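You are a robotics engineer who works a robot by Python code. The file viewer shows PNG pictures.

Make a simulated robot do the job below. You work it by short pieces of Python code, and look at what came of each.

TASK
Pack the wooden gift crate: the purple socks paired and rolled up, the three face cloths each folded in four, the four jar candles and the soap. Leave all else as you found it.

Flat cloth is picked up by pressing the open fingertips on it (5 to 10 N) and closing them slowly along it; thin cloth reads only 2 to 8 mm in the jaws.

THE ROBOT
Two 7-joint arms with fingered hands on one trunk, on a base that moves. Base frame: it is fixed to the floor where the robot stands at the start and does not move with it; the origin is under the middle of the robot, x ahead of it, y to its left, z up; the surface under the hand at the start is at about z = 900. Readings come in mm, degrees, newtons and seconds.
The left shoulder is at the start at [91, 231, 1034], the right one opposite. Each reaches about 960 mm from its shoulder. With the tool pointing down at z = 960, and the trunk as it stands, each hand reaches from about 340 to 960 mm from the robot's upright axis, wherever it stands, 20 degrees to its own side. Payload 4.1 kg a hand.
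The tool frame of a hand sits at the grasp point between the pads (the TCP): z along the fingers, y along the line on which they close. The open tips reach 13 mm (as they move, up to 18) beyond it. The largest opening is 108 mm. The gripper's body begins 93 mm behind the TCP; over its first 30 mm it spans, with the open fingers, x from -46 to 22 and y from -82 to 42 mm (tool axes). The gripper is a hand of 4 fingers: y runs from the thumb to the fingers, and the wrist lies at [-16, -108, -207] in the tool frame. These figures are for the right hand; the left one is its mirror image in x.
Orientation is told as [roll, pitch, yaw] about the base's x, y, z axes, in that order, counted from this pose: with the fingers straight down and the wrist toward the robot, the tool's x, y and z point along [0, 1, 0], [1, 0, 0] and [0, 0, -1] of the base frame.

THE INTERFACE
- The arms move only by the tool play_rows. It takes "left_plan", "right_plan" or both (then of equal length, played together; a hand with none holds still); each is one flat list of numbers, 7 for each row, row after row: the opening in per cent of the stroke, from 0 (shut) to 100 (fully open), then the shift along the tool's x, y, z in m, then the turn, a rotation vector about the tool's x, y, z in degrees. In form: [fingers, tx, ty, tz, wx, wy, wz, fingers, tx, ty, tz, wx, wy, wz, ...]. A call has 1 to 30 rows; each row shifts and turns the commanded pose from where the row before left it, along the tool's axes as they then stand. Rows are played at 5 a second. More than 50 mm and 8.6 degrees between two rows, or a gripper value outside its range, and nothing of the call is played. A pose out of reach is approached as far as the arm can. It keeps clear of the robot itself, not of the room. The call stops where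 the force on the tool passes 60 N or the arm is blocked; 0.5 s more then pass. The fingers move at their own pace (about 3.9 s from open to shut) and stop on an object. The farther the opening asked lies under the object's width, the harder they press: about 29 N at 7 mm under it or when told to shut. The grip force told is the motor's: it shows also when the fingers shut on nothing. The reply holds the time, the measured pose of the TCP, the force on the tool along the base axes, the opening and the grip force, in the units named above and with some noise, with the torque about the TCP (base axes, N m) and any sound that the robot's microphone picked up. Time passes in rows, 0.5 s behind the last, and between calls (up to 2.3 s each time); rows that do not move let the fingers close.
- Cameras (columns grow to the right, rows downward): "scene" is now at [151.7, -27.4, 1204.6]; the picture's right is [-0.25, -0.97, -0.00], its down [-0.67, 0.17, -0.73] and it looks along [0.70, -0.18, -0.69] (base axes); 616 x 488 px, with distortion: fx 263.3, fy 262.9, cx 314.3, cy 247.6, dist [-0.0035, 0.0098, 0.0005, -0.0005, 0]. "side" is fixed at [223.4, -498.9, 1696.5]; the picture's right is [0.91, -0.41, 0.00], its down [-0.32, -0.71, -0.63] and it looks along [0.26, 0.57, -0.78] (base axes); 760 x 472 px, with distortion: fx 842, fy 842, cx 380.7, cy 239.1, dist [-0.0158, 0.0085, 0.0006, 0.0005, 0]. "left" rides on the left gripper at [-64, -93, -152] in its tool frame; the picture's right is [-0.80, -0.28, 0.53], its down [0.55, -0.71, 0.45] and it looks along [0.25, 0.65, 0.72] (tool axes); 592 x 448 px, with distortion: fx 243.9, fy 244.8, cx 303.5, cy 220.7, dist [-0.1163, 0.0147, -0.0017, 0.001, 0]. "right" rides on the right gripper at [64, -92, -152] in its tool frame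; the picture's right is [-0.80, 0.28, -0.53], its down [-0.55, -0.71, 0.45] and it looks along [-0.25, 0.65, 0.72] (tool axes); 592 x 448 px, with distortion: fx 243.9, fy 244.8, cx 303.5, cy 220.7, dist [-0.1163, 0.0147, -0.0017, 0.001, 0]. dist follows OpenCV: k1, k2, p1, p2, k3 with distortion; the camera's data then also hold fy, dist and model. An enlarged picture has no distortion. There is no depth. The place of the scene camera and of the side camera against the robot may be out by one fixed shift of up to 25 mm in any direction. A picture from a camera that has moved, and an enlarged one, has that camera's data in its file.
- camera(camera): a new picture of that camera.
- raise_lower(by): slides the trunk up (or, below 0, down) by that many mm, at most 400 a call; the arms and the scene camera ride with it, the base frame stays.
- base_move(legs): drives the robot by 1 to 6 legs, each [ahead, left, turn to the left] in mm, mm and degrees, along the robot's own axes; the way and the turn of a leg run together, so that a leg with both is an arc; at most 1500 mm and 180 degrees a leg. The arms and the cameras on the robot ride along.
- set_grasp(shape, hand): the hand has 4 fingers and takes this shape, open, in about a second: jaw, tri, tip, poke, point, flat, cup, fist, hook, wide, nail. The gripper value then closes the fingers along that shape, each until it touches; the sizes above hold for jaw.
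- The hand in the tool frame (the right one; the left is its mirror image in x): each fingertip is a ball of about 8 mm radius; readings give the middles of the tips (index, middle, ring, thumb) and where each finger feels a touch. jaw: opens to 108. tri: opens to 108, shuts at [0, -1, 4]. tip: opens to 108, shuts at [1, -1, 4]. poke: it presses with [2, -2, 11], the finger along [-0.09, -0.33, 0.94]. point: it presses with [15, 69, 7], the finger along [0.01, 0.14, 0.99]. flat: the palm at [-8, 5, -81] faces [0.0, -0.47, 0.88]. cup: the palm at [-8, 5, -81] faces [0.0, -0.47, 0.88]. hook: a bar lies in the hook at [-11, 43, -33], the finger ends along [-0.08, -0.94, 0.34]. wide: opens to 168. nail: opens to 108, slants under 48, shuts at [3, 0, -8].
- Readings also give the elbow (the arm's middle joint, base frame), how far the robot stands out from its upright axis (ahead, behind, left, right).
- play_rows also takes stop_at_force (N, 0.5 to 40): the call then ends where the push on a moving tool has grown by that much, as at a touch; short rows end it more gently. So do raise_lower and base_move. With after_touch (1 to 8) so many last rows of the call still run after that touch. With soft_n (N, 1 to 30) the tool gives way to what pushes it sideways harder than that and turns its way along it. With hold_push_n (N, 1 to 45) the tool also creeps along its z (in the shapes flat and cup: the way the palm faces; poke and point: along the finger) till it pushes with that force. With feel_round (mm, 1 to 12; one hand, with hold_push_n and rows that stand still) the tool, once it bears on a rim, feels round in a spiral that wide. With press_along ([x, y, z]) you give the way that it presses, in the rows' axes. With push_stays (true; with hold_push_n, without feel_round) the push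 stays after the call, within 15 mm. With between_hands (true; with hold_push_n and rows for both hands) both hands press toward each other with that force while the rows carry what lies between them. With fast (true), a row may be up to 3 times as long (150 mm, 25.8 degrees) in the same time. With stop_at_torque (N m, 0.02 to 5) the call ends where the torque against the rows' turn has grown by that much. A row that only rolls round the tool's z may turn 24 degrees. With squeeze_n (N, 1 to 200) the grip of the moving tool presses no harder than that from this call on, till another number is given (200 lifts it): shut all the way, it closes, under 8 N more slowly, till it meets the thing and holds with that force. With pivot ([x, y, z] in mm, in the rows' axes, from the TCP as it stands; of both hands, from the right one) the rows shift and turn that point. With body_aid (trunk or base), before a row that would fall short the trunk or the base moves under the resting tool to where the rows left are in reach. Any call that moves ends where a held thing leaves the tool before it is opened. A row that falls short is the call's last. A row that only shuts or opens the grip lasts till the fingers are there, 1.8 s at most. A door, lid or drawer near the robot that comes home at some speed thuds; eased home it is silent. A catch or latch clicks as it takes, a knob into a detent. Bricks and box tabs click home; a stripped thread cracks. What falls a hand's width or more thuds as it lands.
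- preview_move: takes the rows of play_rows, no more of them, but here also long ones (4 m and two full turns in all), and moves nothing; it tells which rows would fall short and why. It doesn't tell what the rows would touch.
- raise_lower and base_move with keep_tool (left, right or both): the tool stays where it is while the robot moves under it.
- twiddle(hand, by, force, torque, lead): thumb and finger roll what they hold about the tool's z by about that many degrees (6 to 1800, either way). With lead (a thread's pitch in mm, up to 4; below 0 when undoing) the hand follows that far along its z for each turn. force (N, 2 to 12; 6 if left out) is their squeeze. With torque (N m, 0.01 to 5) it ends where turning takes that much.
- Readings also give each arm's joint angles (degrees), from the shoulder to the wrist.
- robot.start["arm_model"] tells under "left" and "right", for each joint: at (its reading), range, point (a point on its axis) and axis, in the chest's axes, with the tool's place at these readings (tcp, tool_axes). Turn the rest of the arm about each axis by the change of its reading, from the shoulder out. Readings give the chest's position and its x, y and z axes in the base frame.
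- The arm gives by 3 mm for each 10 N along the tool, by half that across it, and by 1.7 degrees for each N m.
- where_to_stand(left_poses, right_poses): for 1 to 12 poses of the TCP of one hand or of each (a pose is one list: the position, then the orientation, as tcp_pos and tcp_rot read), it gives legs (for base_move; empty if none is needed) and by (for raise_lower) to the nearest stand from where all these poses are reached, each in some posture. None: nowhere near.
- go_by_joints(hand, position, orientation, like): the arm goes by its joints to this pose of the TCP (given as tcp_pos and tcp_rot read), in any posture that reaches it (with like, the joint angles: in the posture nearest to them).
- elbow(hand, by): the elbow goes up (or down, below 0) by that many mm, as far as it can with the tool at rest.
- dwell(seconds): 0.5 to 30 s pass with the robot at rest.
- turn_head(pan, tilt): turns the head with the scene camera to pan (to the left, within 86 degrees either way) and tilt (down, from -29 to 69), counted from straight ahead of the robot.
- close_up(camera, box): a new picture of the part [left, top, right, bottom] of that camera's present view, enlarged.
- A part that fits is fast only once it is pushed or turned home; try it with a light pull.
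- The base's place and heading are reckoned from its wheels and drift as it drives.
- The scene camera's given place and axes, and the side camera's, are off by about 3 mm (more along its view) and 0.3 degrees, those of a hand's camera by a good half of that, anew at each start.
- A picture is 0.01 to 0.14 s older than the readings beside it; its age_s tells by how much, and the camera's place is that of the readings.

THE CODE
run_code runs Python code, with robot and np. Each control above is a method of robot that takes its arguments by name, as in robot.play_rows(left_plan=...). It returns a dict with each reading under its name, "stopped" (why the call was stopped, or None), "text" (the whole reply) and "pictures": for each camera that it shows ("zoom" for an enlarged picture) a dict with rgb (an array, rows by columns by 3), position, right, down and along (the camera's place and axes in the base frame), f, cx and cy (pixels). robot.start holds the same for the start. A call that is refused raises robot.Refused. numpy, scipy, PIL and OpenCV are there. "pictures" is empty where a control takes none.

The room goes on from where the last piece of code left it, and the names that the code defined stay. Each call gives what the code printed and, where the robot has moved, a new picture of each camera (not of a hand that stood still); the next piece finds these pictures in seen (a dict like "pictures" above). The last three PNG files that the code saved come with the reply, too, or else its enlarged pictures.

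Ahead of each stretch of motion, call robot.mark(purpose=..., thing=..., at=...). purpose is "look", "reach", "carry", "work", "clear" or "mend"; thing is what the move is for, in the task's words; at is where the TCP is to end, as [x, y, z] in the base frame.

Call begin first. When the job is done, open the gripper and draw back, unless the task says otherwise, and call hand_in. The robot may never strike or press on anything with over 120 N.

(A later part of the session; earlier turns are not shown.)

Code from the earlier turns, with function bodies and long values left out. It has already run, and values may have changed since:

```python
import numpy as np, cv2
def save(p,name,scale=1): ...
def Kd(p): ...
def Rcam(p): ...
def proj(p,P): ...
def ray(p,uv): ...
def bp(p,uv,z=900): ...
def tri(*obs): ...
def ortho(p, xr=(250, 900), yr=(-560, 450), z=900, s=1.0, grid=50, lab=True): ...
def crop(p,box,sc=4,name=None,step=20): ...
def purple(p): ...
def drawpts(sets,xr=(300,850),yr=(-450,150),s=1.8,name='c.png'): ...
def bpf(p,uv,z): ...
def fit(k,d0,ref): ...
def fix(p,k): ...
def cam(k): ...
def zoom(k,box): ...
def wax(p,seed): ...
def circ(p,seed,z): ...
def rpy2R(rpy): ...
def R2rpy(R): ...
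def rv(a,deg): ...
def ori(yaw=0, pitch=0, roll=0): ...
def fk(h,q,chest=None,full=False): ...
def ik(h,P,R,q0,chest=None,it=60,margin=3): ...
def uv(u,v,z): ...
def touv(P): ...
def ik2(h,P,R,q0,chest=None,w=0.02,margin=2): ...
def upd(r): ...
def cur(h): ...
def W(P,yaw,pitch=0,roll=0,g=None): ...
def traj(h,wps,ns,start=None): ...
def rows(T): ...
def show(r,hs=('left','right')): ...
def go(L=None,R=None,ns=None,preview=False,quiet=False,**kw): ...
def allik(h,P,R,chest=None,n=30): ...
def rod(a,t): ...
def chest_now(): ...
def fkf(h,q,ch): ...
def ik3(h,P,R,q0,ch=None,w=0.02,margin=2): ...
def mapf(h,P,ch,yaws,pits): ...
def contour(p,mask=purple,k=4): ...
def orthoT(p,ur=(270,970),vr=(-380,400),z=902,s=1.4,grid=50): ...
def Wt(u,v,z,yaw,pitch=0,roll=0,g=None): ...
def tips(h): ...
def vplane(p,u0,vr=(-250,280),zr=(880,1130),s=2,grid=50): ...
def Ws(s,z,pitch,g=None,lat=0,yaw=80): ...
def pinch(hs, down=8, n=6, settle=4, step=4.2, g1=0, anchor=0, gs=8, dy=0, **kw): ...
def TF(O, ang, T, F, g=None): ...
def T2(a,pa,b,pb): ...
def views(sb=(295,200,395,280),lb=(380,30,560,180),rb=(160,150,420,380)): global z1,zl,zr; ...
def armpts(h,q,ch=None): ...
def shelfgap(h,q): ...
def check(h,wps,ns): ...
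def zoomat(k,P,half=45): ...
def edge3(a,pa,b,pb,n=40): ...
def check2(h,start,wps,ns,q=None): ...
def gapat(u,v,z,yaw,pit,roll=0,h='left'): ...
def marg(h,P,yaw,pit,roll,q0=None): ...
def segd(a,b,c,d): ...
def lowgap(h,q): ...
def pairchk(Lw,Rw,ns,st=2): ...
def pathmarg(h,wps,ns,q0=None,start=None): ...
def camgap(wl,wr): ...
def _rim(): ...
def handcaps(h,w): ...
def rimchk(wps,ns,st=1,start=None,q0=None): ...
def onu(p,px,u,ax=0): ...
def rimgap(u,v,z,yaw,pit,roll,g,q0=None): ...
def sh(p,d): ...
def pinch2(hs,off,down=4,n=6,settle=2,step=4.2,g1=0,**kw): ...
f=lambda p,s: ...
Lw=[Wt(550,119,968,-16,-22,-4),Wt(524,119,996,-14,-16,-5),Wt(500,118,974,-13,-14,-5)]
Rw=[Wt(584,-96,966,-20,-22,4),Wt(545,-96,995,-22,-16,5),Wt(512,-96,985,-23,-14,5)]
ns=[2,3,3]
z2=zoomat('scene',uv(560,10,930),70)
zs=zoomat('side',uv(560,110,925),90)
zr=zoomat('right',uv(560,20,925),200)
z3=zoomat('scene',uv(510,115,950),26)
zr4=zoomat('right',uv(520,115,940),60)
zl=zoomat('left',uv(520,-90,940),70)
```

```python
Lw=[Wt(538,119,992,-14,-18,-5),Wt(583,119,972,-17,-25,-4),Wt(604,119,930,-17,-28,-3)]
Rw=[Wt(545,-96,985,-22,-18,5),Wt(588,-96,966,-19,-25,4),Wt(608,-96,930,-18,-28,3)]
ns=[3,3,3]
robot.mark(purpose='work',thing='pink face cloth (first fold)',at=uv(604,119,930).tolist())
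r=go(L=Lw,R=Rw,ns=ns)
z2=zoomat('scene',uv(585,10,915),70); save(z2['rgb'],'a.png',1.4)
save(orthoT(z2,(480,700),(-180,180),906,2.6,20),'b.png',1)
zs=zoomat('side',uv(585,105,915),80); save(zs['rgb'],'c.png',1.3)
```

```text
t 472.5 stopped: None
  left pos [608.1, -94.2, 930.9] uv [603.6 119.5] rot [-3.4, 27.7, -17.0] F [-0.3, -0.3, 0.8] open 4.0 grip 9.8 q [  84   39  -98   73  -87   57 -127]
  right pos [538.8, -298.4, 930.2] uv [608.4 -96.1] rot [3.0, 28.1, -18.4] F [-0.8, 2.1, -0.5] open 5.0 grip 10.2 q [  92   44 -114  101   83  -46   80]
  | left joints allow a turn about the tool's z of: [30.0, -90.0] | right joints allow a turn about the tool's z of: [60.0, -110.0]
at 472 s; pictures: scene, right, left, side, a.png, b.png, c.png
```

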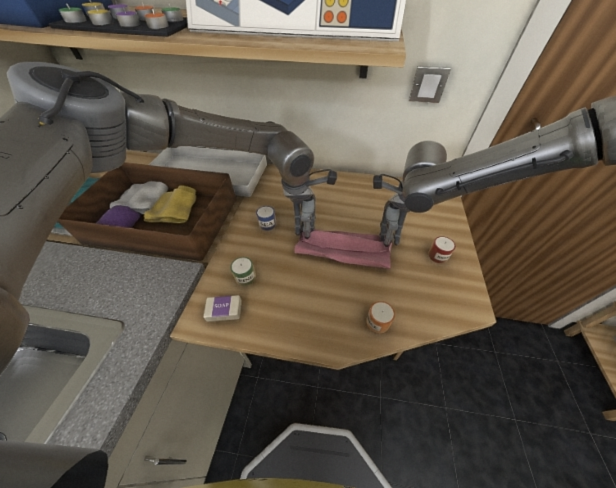

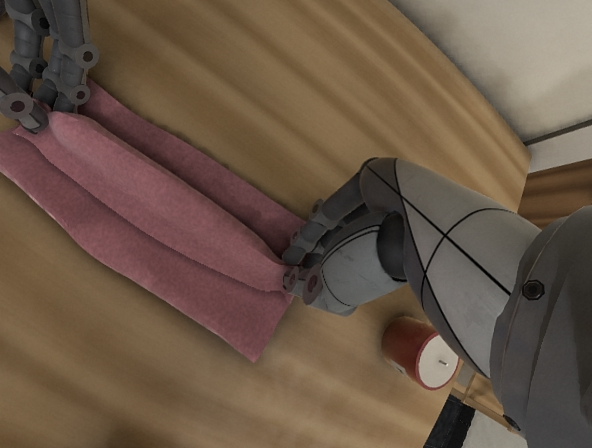

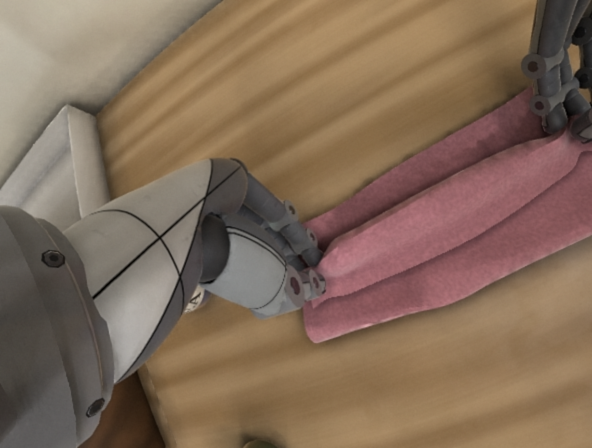

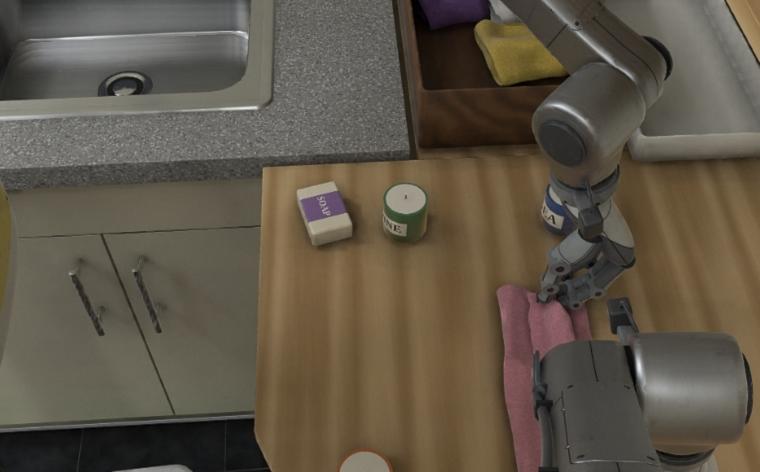

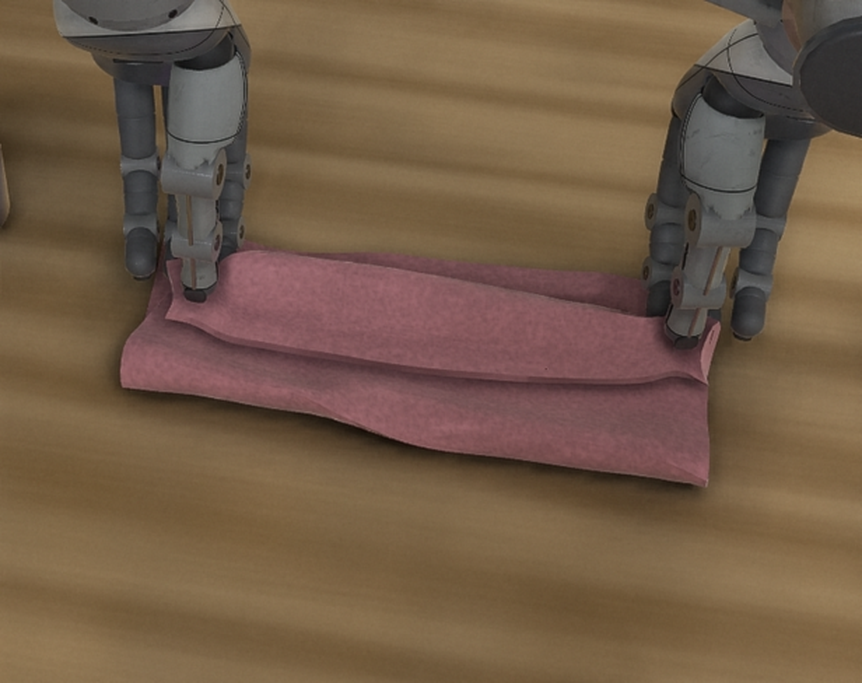

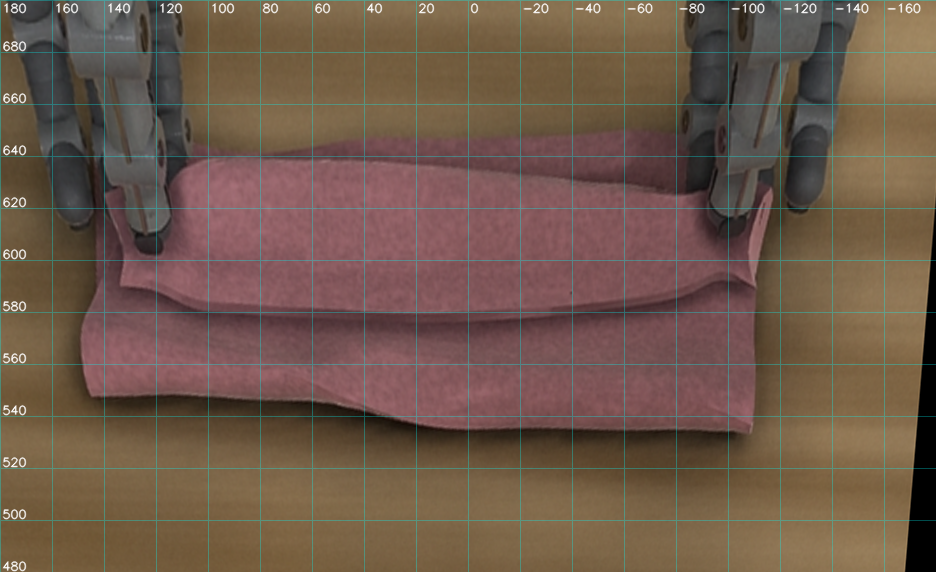

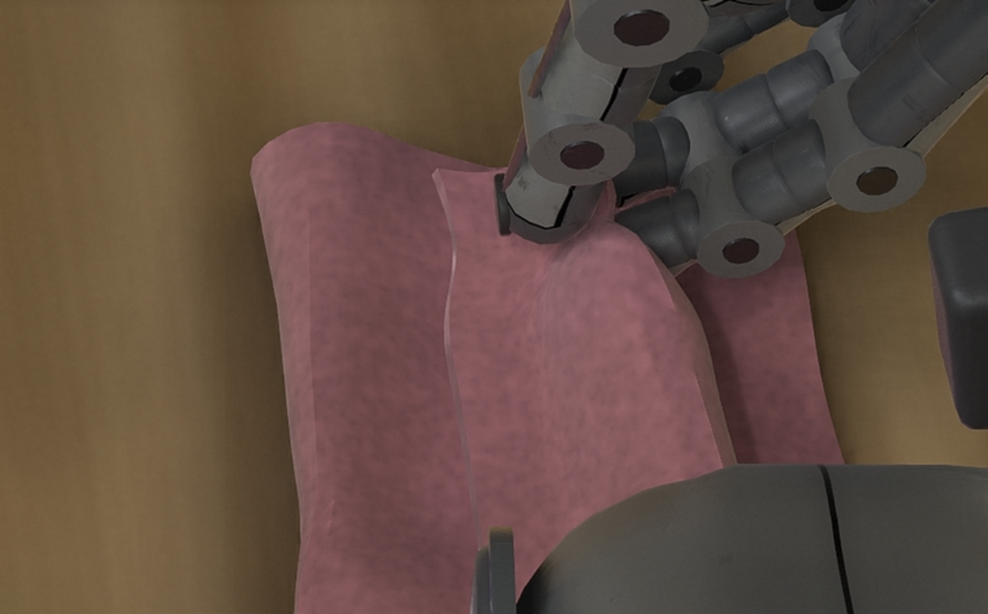

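```python
Lw=[Wt(572,119,974,-16,-24,-4),Wt(528,119,988,-14,-18,-5),Wt(500,118,968,-13,-16,-5),Wt(540,119,962,-15,-22,-4),Wt(575,119,932,-17,-28,-3)]
Rw=[Wt(585,-96,968,-19,-24,4),Wt(548,-96,986,-21,-19,5),Wt(522,-96,982,-22,-17,5),Wt(570,-96,970,-20,-23,4),Wt(603,-96,931,-18,-28,3)]
ns=[3,2,3,3,3]
pairchk(Lw,Rw,ns,4)
robot.mark(purpose='mend',thing='pink face cloth (first fold)',at=uv(575,119,932).tolist())
r=go(L=Lw,R=Rw,ns=ns)
z2=zoomat('scene',uv(585,10,915),70); save(z2['rgb'],'a.png',1.4)
save(orthoT(z2,(480,700),(-180,180),906,2.6,20),'b.png',1)
zs=zoomat('side',uv(575,105,915),80); save(zs['rgb'],'c.png',1.3)
```

```text
0 arms 126 | shelf 77 108 | low ('sea', 92) ('berry', 102)
4 arms 132 | shelf 67 114 | low ('sea', 153) ('berry', 140)
8 arms 132 | shelf 130 165 | low ('pine', 125) ('spice', 138)
12 arms 130 | shelf 77 105 | low ('sea', 125) ('berry', 120)
14 arms 126 | shelf 83 110 | low ('sea', 100) ('berry', 102)
t 475.8 stopped: None
  left pos [580.9, -84.4, 931.8] uv [574.7 119.4] rot [-2.4, 28.1, -16.9] F [0.1, 0.3, -0.8] open 4.0 grip 10.2 q [  86   41 -100   80  -89   56 -122]
  right pos [532.9, -296.1, 931.4] uv [602. -96.] rot [3.0, 28.0, -17.9] F [0.0, 3.6, -1.8] open 4.9 grip 9.8 q [  93   45 -115  102   82  -46   82]
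  | left joints allow a turn about the tool's z of: [30.0, -110.0] | right joints allow a turn about the tool's z of: [110.0, -120.0]
at 476 s; pictures: scene, right, left, side, a.png, b.png, c.png
```

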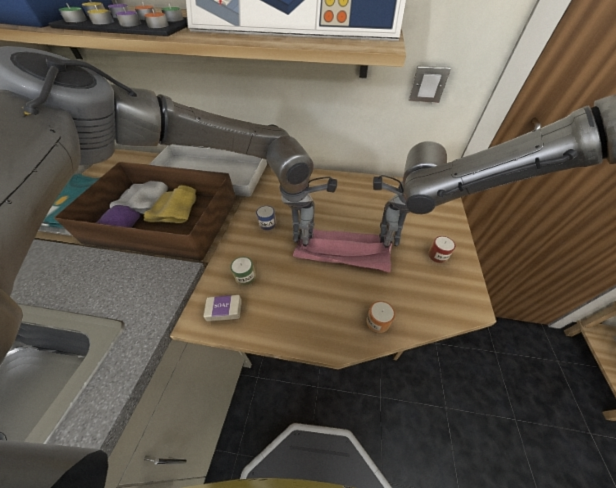

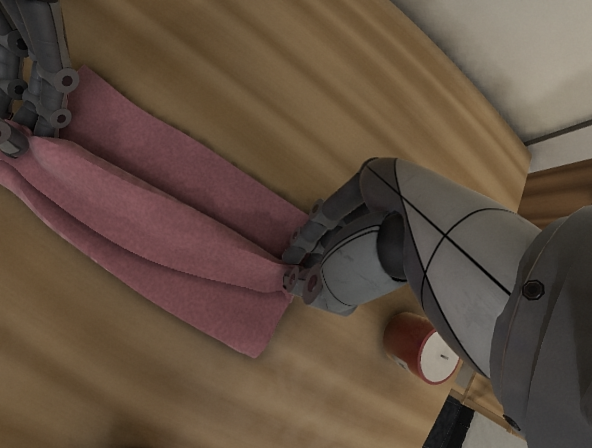

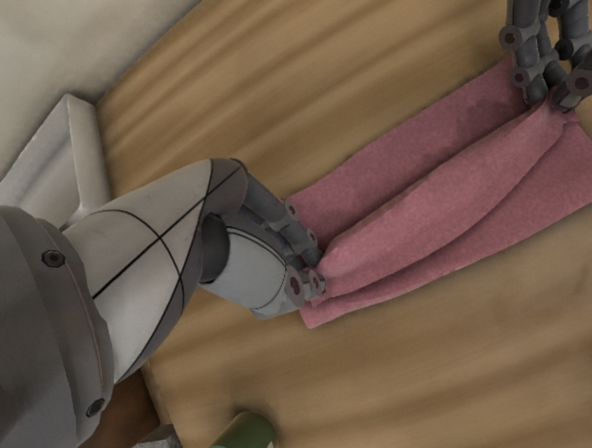

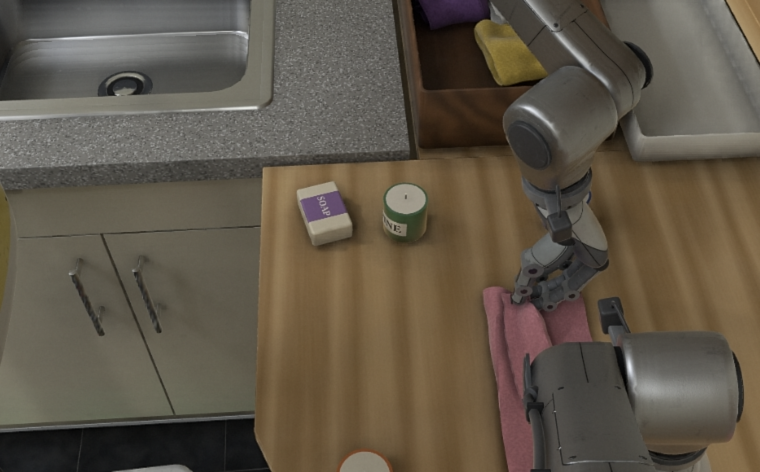

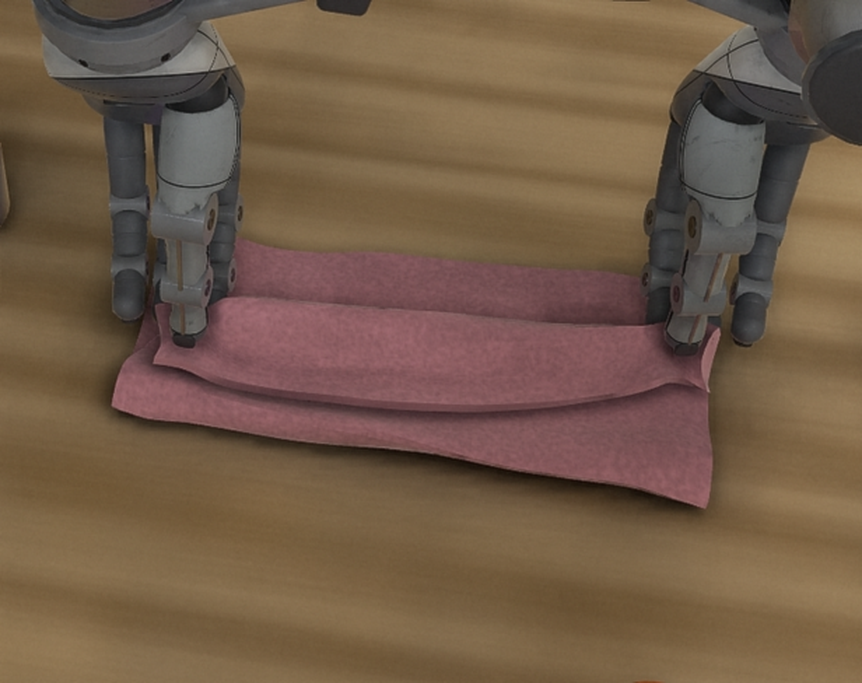

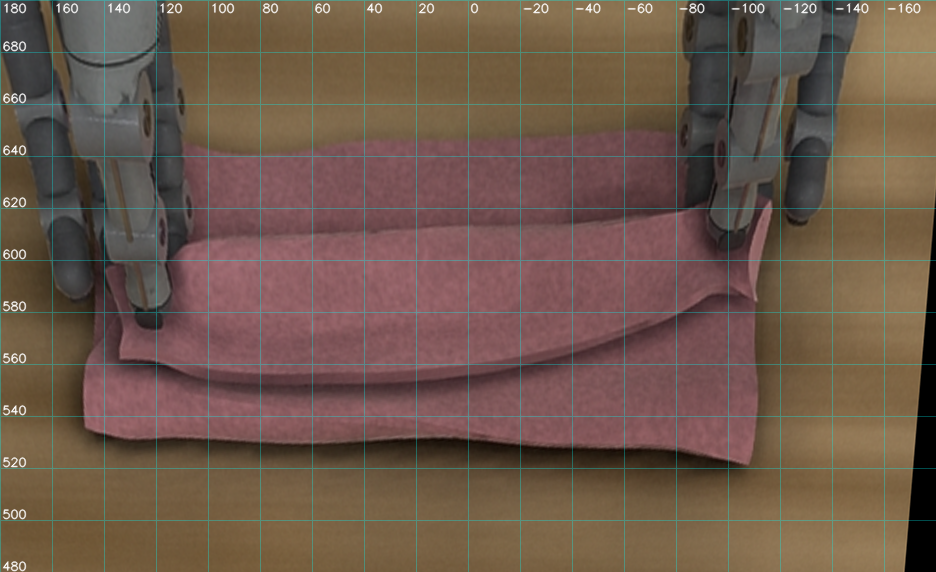

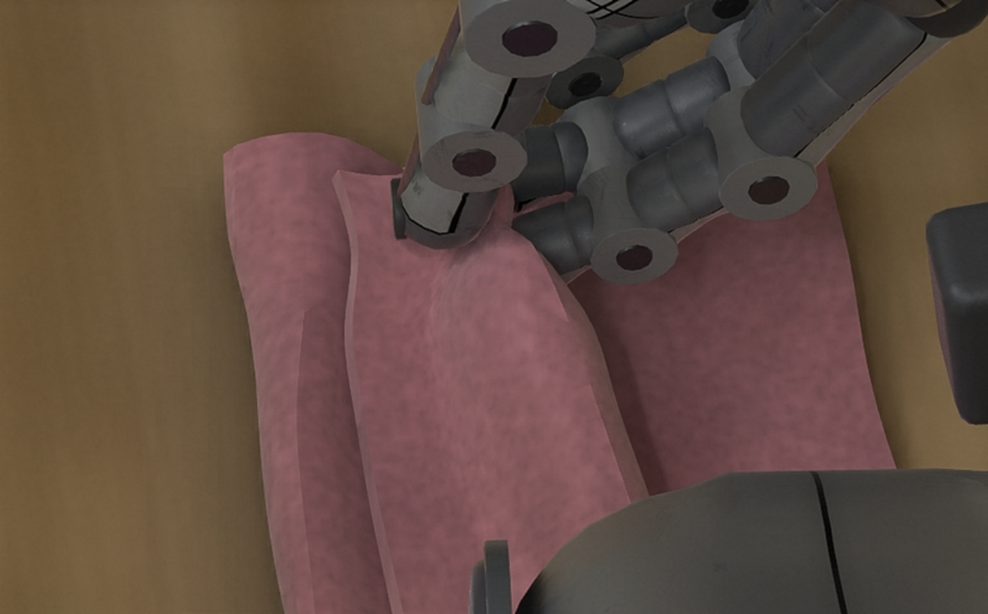

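```python
Lw=[Wt(581,119,936,-17,-24,-3,g=14),Wt(590,130,985,-16,-14,-4,g=30)]
Rw=[Wt(607,-96,935,-18,-24,3,g=14),Wt(604,-103,982,-10,-14,3,g=30)]
robot.mark(purpose='clear',thing='pink face cloth',at=uv(590,130,985).tolist())
r=go(L=Lw,R=Rw,ns=[3,4])
z2=zoomat('scene',uv(585,10,915),70); save(z2['rgb'],'a.png',1.4)
save(orthoT(z2,(480,700),(-180,180),906,2.6,20),'b.png',1)
```

```text
t 477.9 stopped: None
  left pos [599.7, -79.8, 984.7] uv [590.8 130.1] rot [-4.0, 13.8, -16.1] F [0.9, -0.5, -1.5] open 32.8 grip 0.0 q [  93   47 -102   92 -103   51 -105]
  right pos [532.9, -302.7, 981.8] uv [ 604.3 -102.2] rot [2.9, 13.7, -10.0] F [-0.8, 1.8, -1.3] open 30.4 grip 0.0 q [  96   53 -116  114   58  -44   92]
  | left joints allow a turn about the tool's z of: [40.0, -150.0] | right joints allow a turn about the tool's z of: [150.0, -30.0]
at 478 s; pictures: scene, right, left, side, a.png, b.png
```

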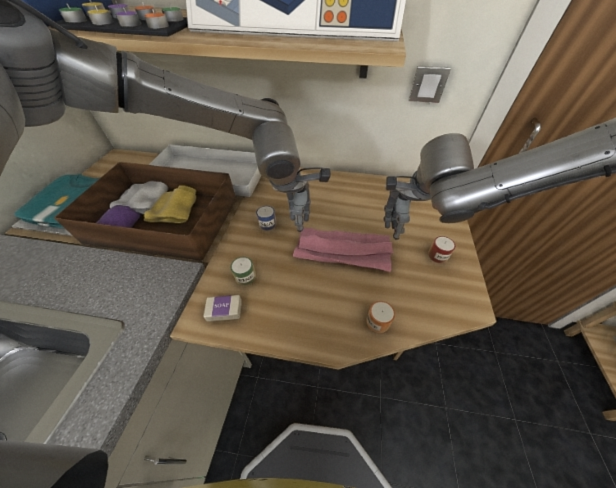

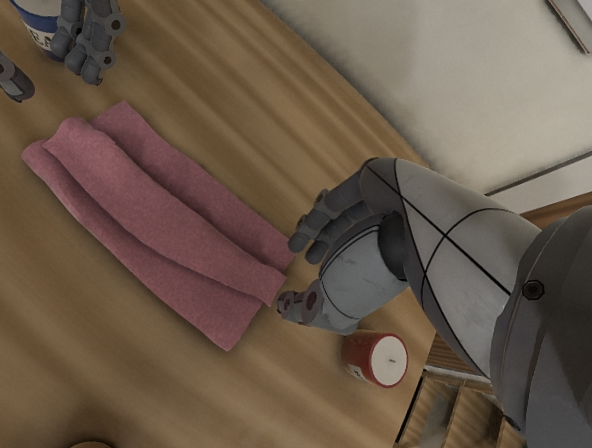

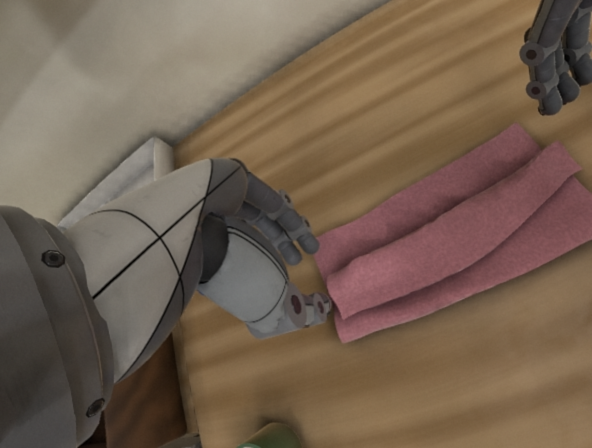

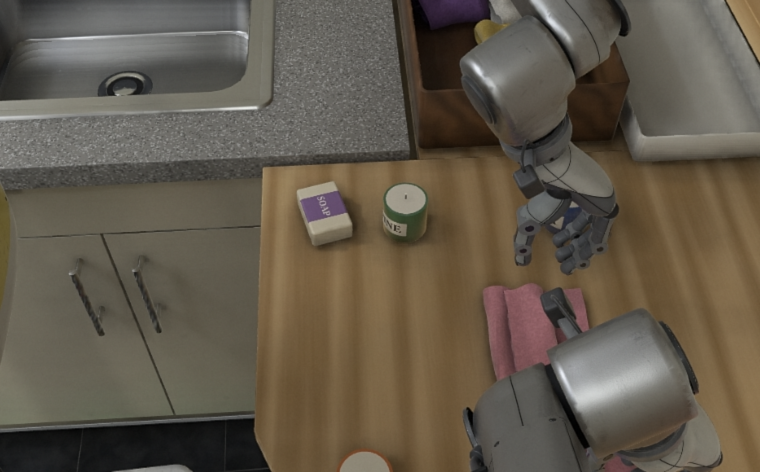

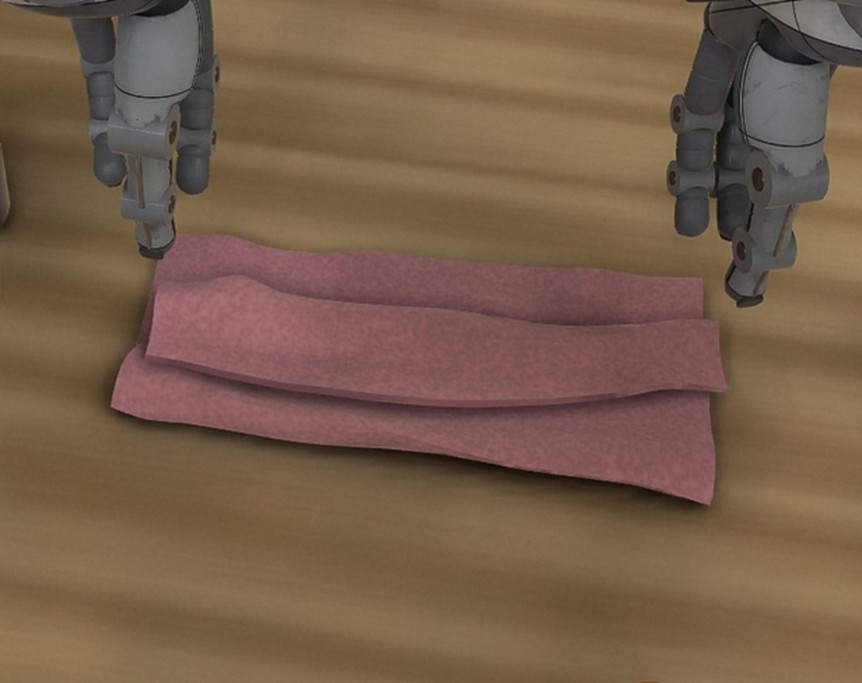

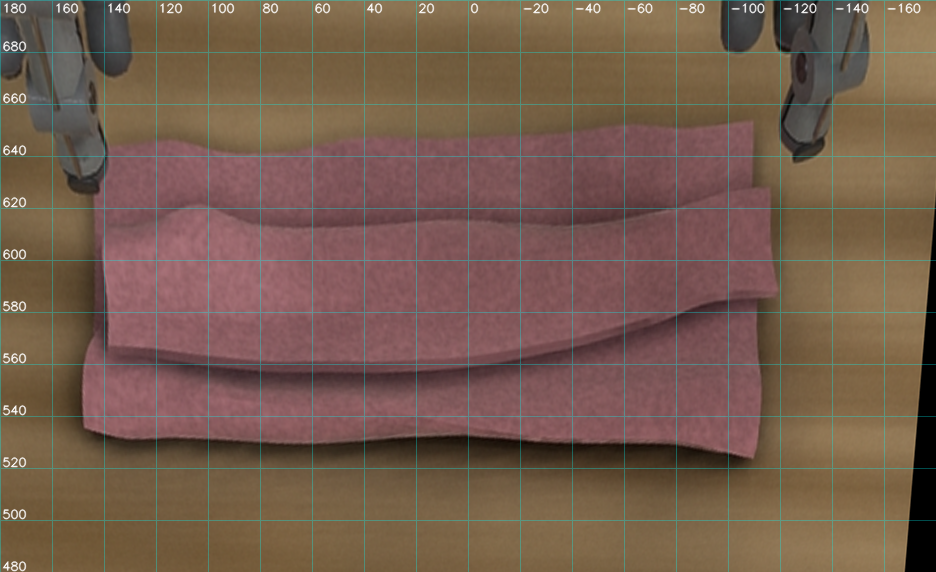

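```python
zr=zoomat('right',uv(575,20,920),160); zl=zoomat('left',uv(575,20,920),160)
save(zr['rgb'],'a.png',1.5); save(zl['rgb'],'b.png',1.5)
zs=zoomat('side',uv(575,105,915),80); save(zs['rgb'],'c.png',1.3)
pr=cam('right'); pl=cam('left')
print(T2(z2,f((147,355),1.4),pr,(42,148)),T2(z2,f((147,355),1.4),pl,(340,318)),T2(z2,f((726,390),1.4),pr,(270,307)),T2(z2,f((726,390),1.4),pl,(583,168)))
```

```text
([551.6, 133.1, 923.6], [0.9, 0.9]) ([553.3, 135.1, 923.0], [1.2, 1.2]) ([579.5, -116.4, 914.8], [0.1, 0.1]) ([576.6, -116.2, 920.0], [1.5, 1.5])
at 478 s; pictures: a.png, b.png, c.png
```

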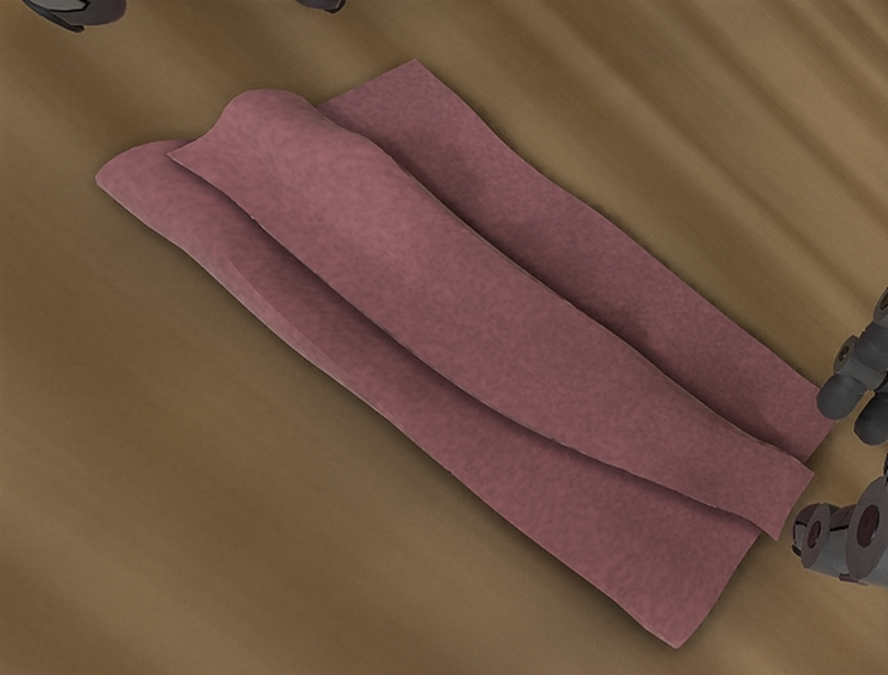

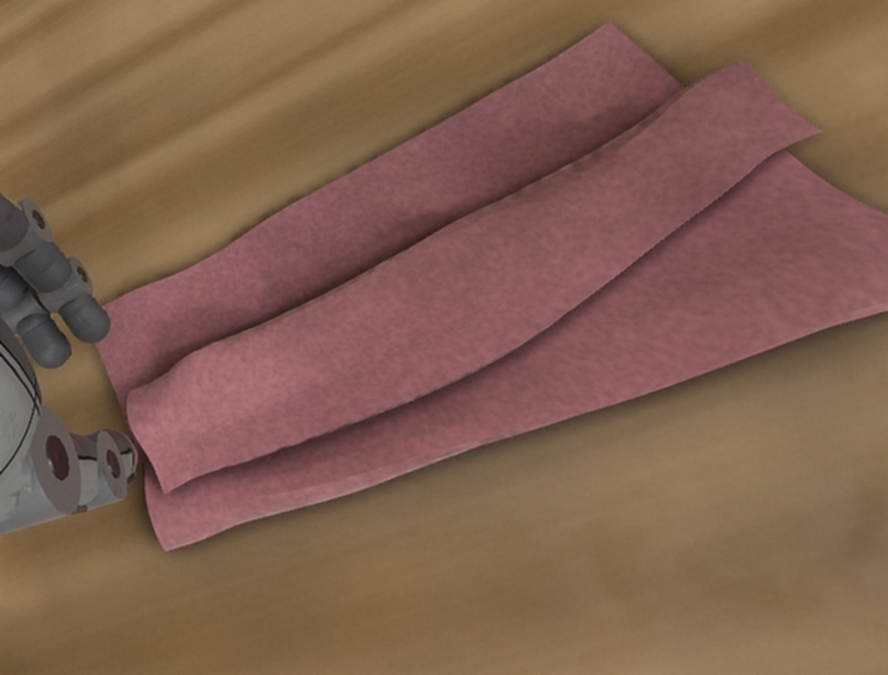

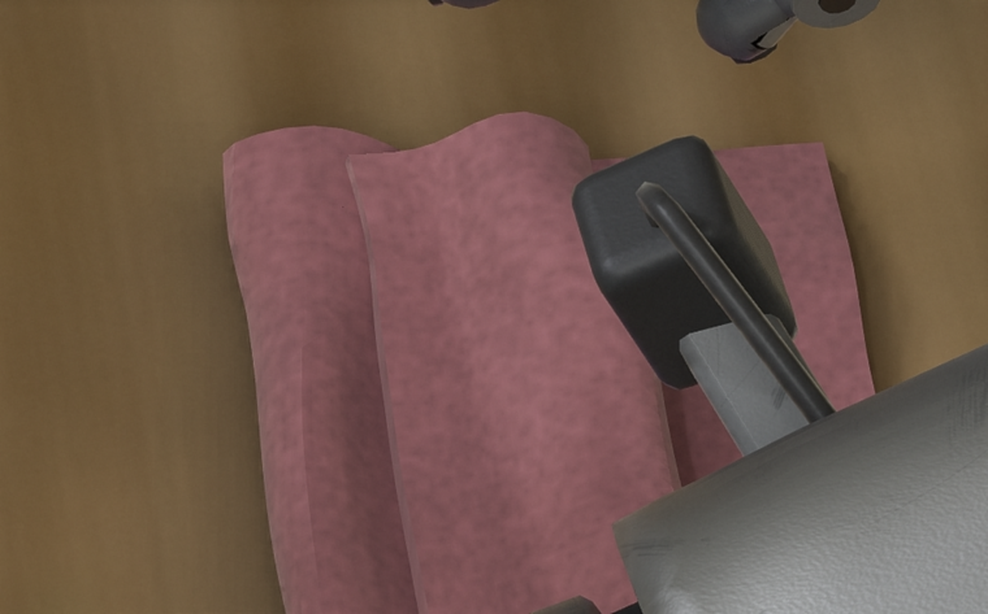

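```python
def thumbW(h,u,v,z,yaw,pitch,roll,g):
    sx=1 if h=='right' else -1
    off=np.array([sx*(1-0.08*g),-(16.5+1.07*g)/2,2.5])
    return W(uv(u,v,z)-ori(yaw,pitch,roll)@off,yaw,pitch,roll,g)
Lw=[thumbW('left',534,106,950,-18,14,-5,52),thumbW('left',538,102,919,-18,22,-5,60),thumbW('left',558,102,921,-18,22,-5,60),thumbW('left',582,102,938,-18,20,-5,60),thumbW('left',610,102,950,-18,16,-5,60),thumbW('left',642,106,953,-18,12,-5,60)]
Rw=[thumbW('right',550,-84,948,-16,14,5,52),thumbW('right',556,-78,917,-18,22,5,60),thumbW('right',576,-78,918,-18,22,5,60),thumbW('right',597,-78,934,-18,20,5,60),thumbW('right',622,-78,946,-18,16,5,60),thumbW('right',650,-82,950,-18,12,5,60)]
ns=[6,3,2,2,2,2]
go(L=Lw,R=Rw,ns=ns,preview=True); pairchk(Lw,Rw,ns,2); print([camgap(a,b) for a,b in zip(Lw,Rw)],pathmarg('left',Lw,ns),pathmarg('right',Rw,ns))
```

```text
left max step 20.4 max turn 6.3
right max step 18.0 max turn 6.4
every row is in reach
left fingertips at the last pose, as now bent (base frame): [[696.0, -151.0, 966.0], [701.0, -134.0, 965.0], [707.0, -116.0, 967.0], [654.0, -127.0, 956.0]]
right fingertips at the last pose, as now bent (base frame): [[646.0, -307.0, 962.0], [640.0, -325.0, 961.0], [635.0, -342.0, 963.0], [598.0, -303.0, 953.0]]
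0 arms 146 | shelf 54 109 | low ('sea', 141) ('berry', 136)
2 arms 137 | shelf 78 133 | low ('sea', 145) ('berry', 134)
4 arms 120 | shelf 142 189 | low ('pine', 129) ('spice', 113)
6 arms 105 | shelf 198 239 | low ('pine', 111) ('spice', 71)
8 arms 77 | shelf 197 273 | low ('pine', 92) ('spice', 32)
10 arms 62 | shelf 192 272 | low ('table', 86) ('spice', 22)
12 arms 67 | shelf 193 248 | low ('pine', 93) ('spice', 32)
14 arms 74 | shelf 168 208 | low ('pine', 112) ('spice', 58)
16 arms 92 | shelf 116 164 | low ('sea', 117) ('spice', 89)
17 arms 99 | shelf 97 151 | low ('sea', 114) ('spice', 100)
[np.float64(87.0), np.float64(73.0), np.float64(74.0), np.float64(73.0), np.float64(73.0), np.float64(80.0)] (2, 23, [100.0, 34.0, -117.0, 90.0, -141.0, 44.0, -65.0]) (21, 39, [70.0, 49.0, -95.0, 105.0, 17.0, -59.0, 106.0])
at 478 s; pictures: scene, side
```

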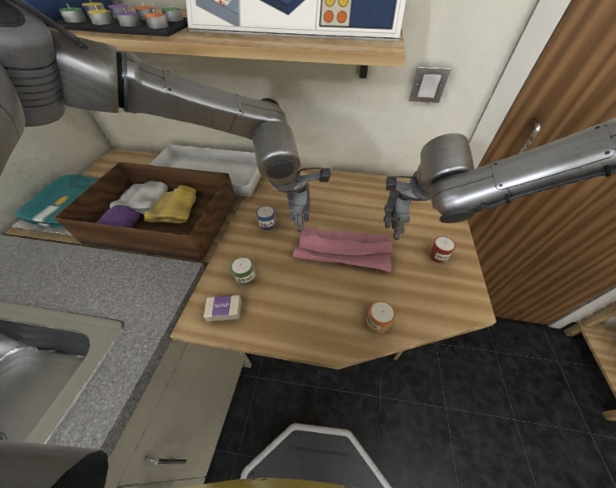

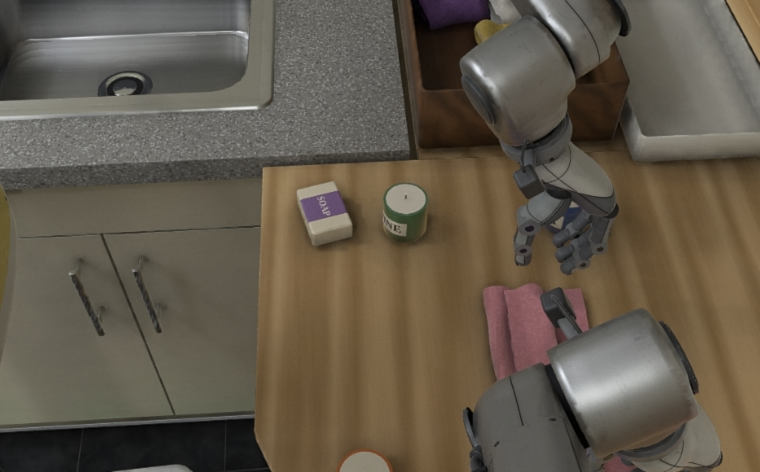

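```python
Lw=[thumbW('left',534,106,950,-16,4,-6,62),thumbW('left',538,102,919,-16,9,-6,70),thumbW('left',558,102,921,-16,9,-6,70),thumbW('left',582,102,938,-16,9,-6,70),thumbW('left',610,102,950,-16,8,-6,70),thumbW('left',642,106,954,-16,6,-6,70)]
Rw=[thumbW('right',550,-84,948,-18,4,6,62),thumbW('right',556,-78,917,-20,9,6,70),thumbW('right',576,-78,918,-20,9,6,70),thumbW('right',597,-78,934,-20,9,6,70),thumbW('right',622,-78,946,-20,8,6,70),thumbW('right',650,-82,951,-18,6,6,70)]
ns=[7,3,2,2,2,2]
go(L=Lw,R=Rw,ns=ns,preview=True); pairchk(Lw,Rw,ns,2); print([camgap(a,b) for a,b in zip(Lw,Rw)],pathmarg('left',Lw,ns),pathmarg('right',Rw,ns))
```

```text
left max step 20.1 max turn 3.4
right max step 17.6 max turn 3.8
every row is in reach
left fingertips at the last pose, as now bent (base frame): [[702.0, -152.0, 961.0], [708.0, -135.0, 959.0], [712.0, -117.0, 961.0], [659.0, -129.0, 956.0]]
right fingertips at the last pose, as now bent (base frame): [[653.0, -309.0, 958.0], [646.0, -326.0, 956.0], [641.0, -344.0, 958.0], [604.0, -304.0, 953.0]]
0 arms 146 | shelf 54 109 | low ('sea', 141) ('berry', 136)
2 arms 140 | shelf 66 121 | low ('sea', 142) ('berry', 134)
4 arms 126 | shelf 98 150 | low ('pine', 140) ('berry', 131)
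6 arms 111 | shelf 136 184 | low ('pine', 126) ('spice', 107)
8 arms 101 | shelf 163 210 | low ('pine', 113) ('spice', 78)
10 arms 93 | shelf 180 224 | low ('table', 97) ('spice', 52)
12 arms 93 | shelf 162 209 | low ('table', 99) ('spice', 56)
14 arms 93 | shelf 132 183 | low ('table', 116) ('spice', 75)
16 arms 93 | shelf 98 154 | low ('sea', 120) ('spice', 97)
18 arms 102 | shelf 67 127 | low ('sea', 113) ('berry', 117)
[np.float64(86.0), np.float64(73.0), np.float64(73.0), np.float64(72.0), np.float64(72.0), np.float64(82.0)] (15, 33, [89.0, 39.0, -100.0, 85.0, -131.0, 47.0, -88.0]) (23, 41, [73.0, 48.0, -96.0, 102.0, 28.0, -54.0, 102.0])
at 478 s; pictures: scene, side
```

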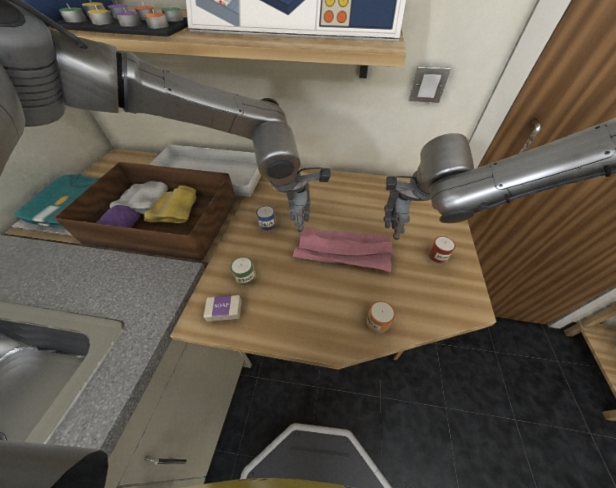

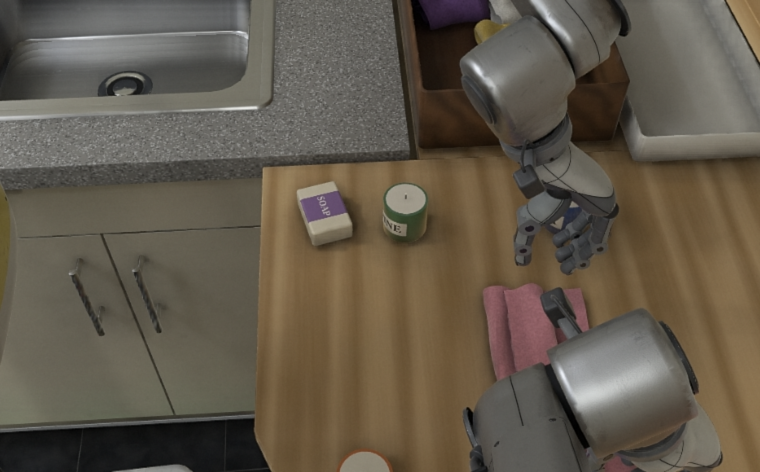

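```python
robot.mark(purpose='mend',thing='pink face cloth (turn the folded-back edge flat)',at=Lw[-1][:3].tolist())
r=go(L=Lw[:2],R=Rw[:2],ns=ns[:2]); print(tips('left'),tips('right'))
zr=zoomat('right',uv(565,-75,918),90); zl=zoomat('left',uv(550,100,920),90)
save(zr['rgb'],'a.png',1.3); save(zl['rgb'],'b.png',1.3)
z2=zoomat('scene',uv(585,10,915),70); save(z2['rgb'],'c.png',1.4)
```

```text
t 480.4 stopped: None
  left pos [581.2, -105.6, 929.6] uv [582.3  99.6] rot [-6.1, -8.8, -16.1] F [1.3, 0.3, 0.6] open 75.2 grip 0.0 q [  87   41 -102  108 -148   62  -66]
  right pos [538.4, -275.4, 927.2] uv [600.1 -74.6] rot [6.0, -8.7, -20.0] F [-0.3, 3.1, -0.2] open 75.2 grip 0.0 q [  77   49 -111  117   12  -65  125]
  | left joints allow a turn about the tool's z of: [150.0, -330.0] | right joints allow a turn about the tool's z of: [80.0, -360.0]
[[628.1  93.  933.6]
 [626.5 111.6 931.6]
 [626.  130.4 934.1]
 [538.  100.9 919.8]] [[ 644.6  -65.1  931.3]
 [ 645.   -84.1  929. ]
 [ 644.9 -102.2  930.9]
 [ 555.6  -78.6  916.9]]
at 480 s; pictures: scene, right, left, side, a.png, b.png, c.png
```

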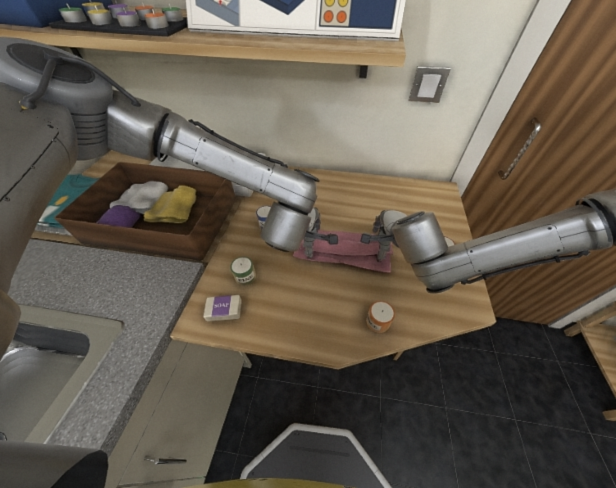

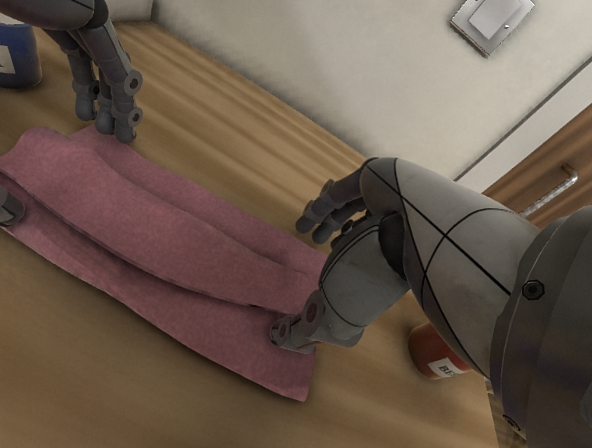

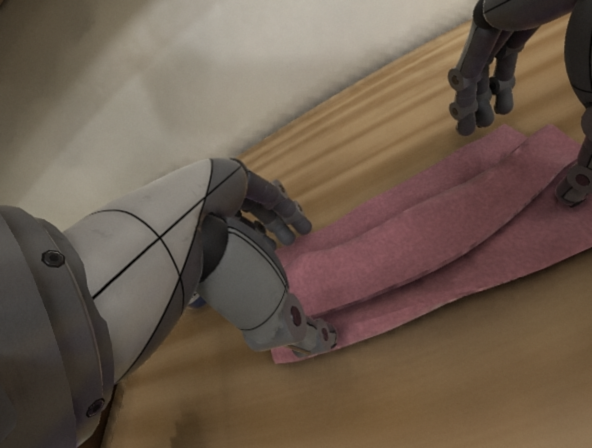

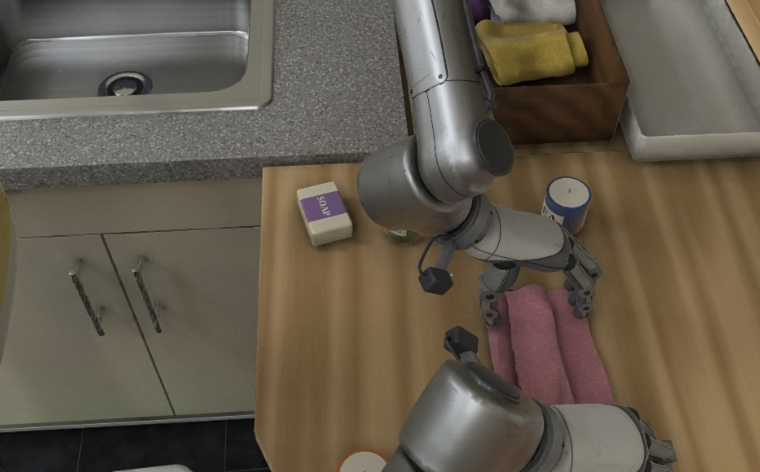

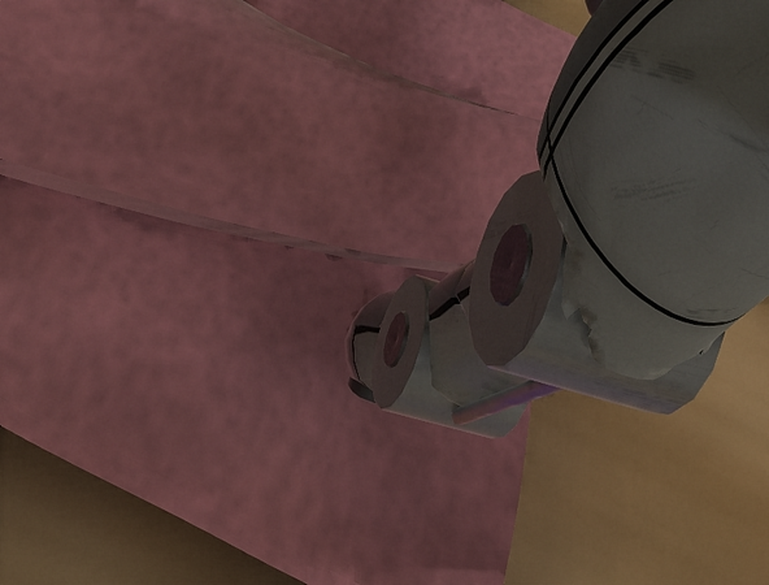

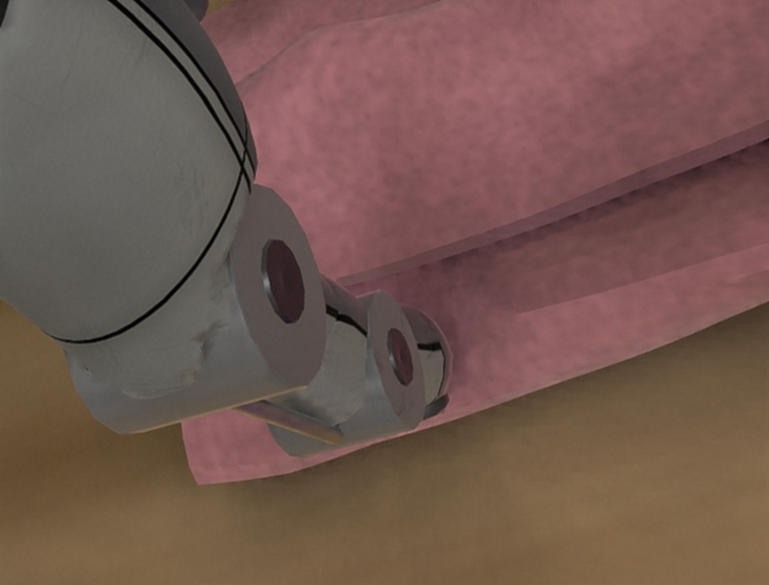

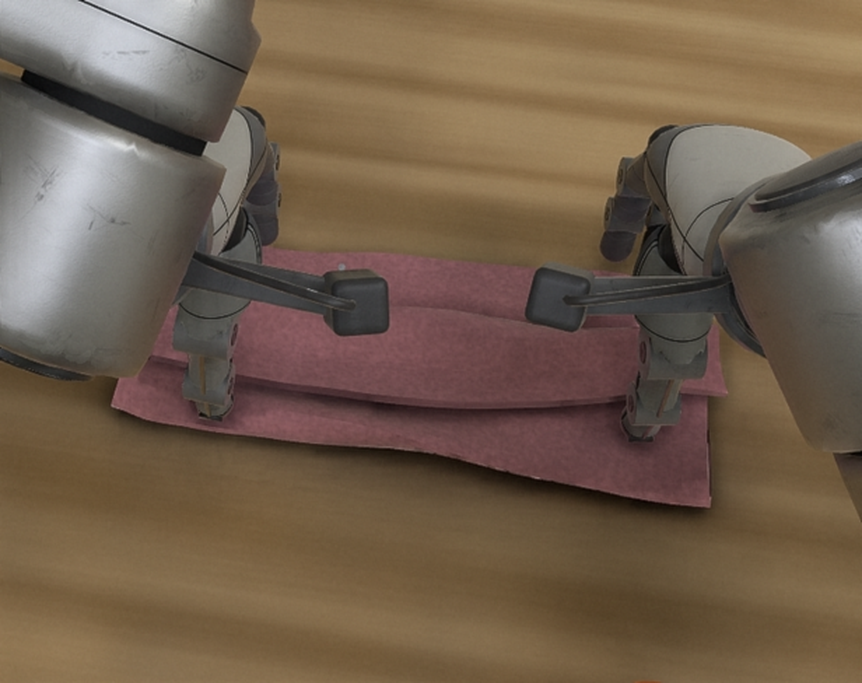

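```python
Lw=[thumbW('left',558,102,918,-16,9,-6,70),thumbW('left',580,102,920,-16,9,-6,70),thumbW('left',610,102,931,-16,8,-6,70),thumbW('left',645,106,945,-16,6,-6,70)]
Rw=[thumbW('right',575,-78,917,-20,9,6,70),thumbW('right',596,-78,919,-20,9,6,70),thumbW('right',622,-78,929,-20,8,6,70),thumbW('right',652,-82,943,-18,6,6,70)]
r=go(L=Lw[:2],R=Rw[:2],ns=[2,2])
zr=zoomat('right',uv(590,-40,918),170); zl=zoomat('left',uv(580,70,920),170)
save(zr['rgb'],'a.png',1.3); save(zl['rgb'],'b.png',1.3)
z2=zoomat('scene',uv(585,10,915),70); save(z2['rgb'],'c.png',1.4)
```

```text
t 481.7 stopped: None
  left pos [622.7, -118.3, 929.7] uv [625.6 101.8] rot [-5.9, -9.1, -16.1] F [-1.2, -0.5, 0.3] open 76.3 grip 0.0 q [  87   40 -102  100 -146   57  -71]
  right pos [577.1, -288.6, 928.9] uv [641.  -73.8] rot [6.1, -9.0, -20.0] F [-2.0, 2.7, -0.8] open 76.7 grip 0.1 q [  78   48 -111  111   15  -59  123]
  | left joints allow a turn about the tool's z of: [140.0, -310.0] | right joints allow a turn about the tool's z of: [90.0, -360.0]
at 482 s; pictures: scene, right, left, side, a.png, b.png, c.png
```

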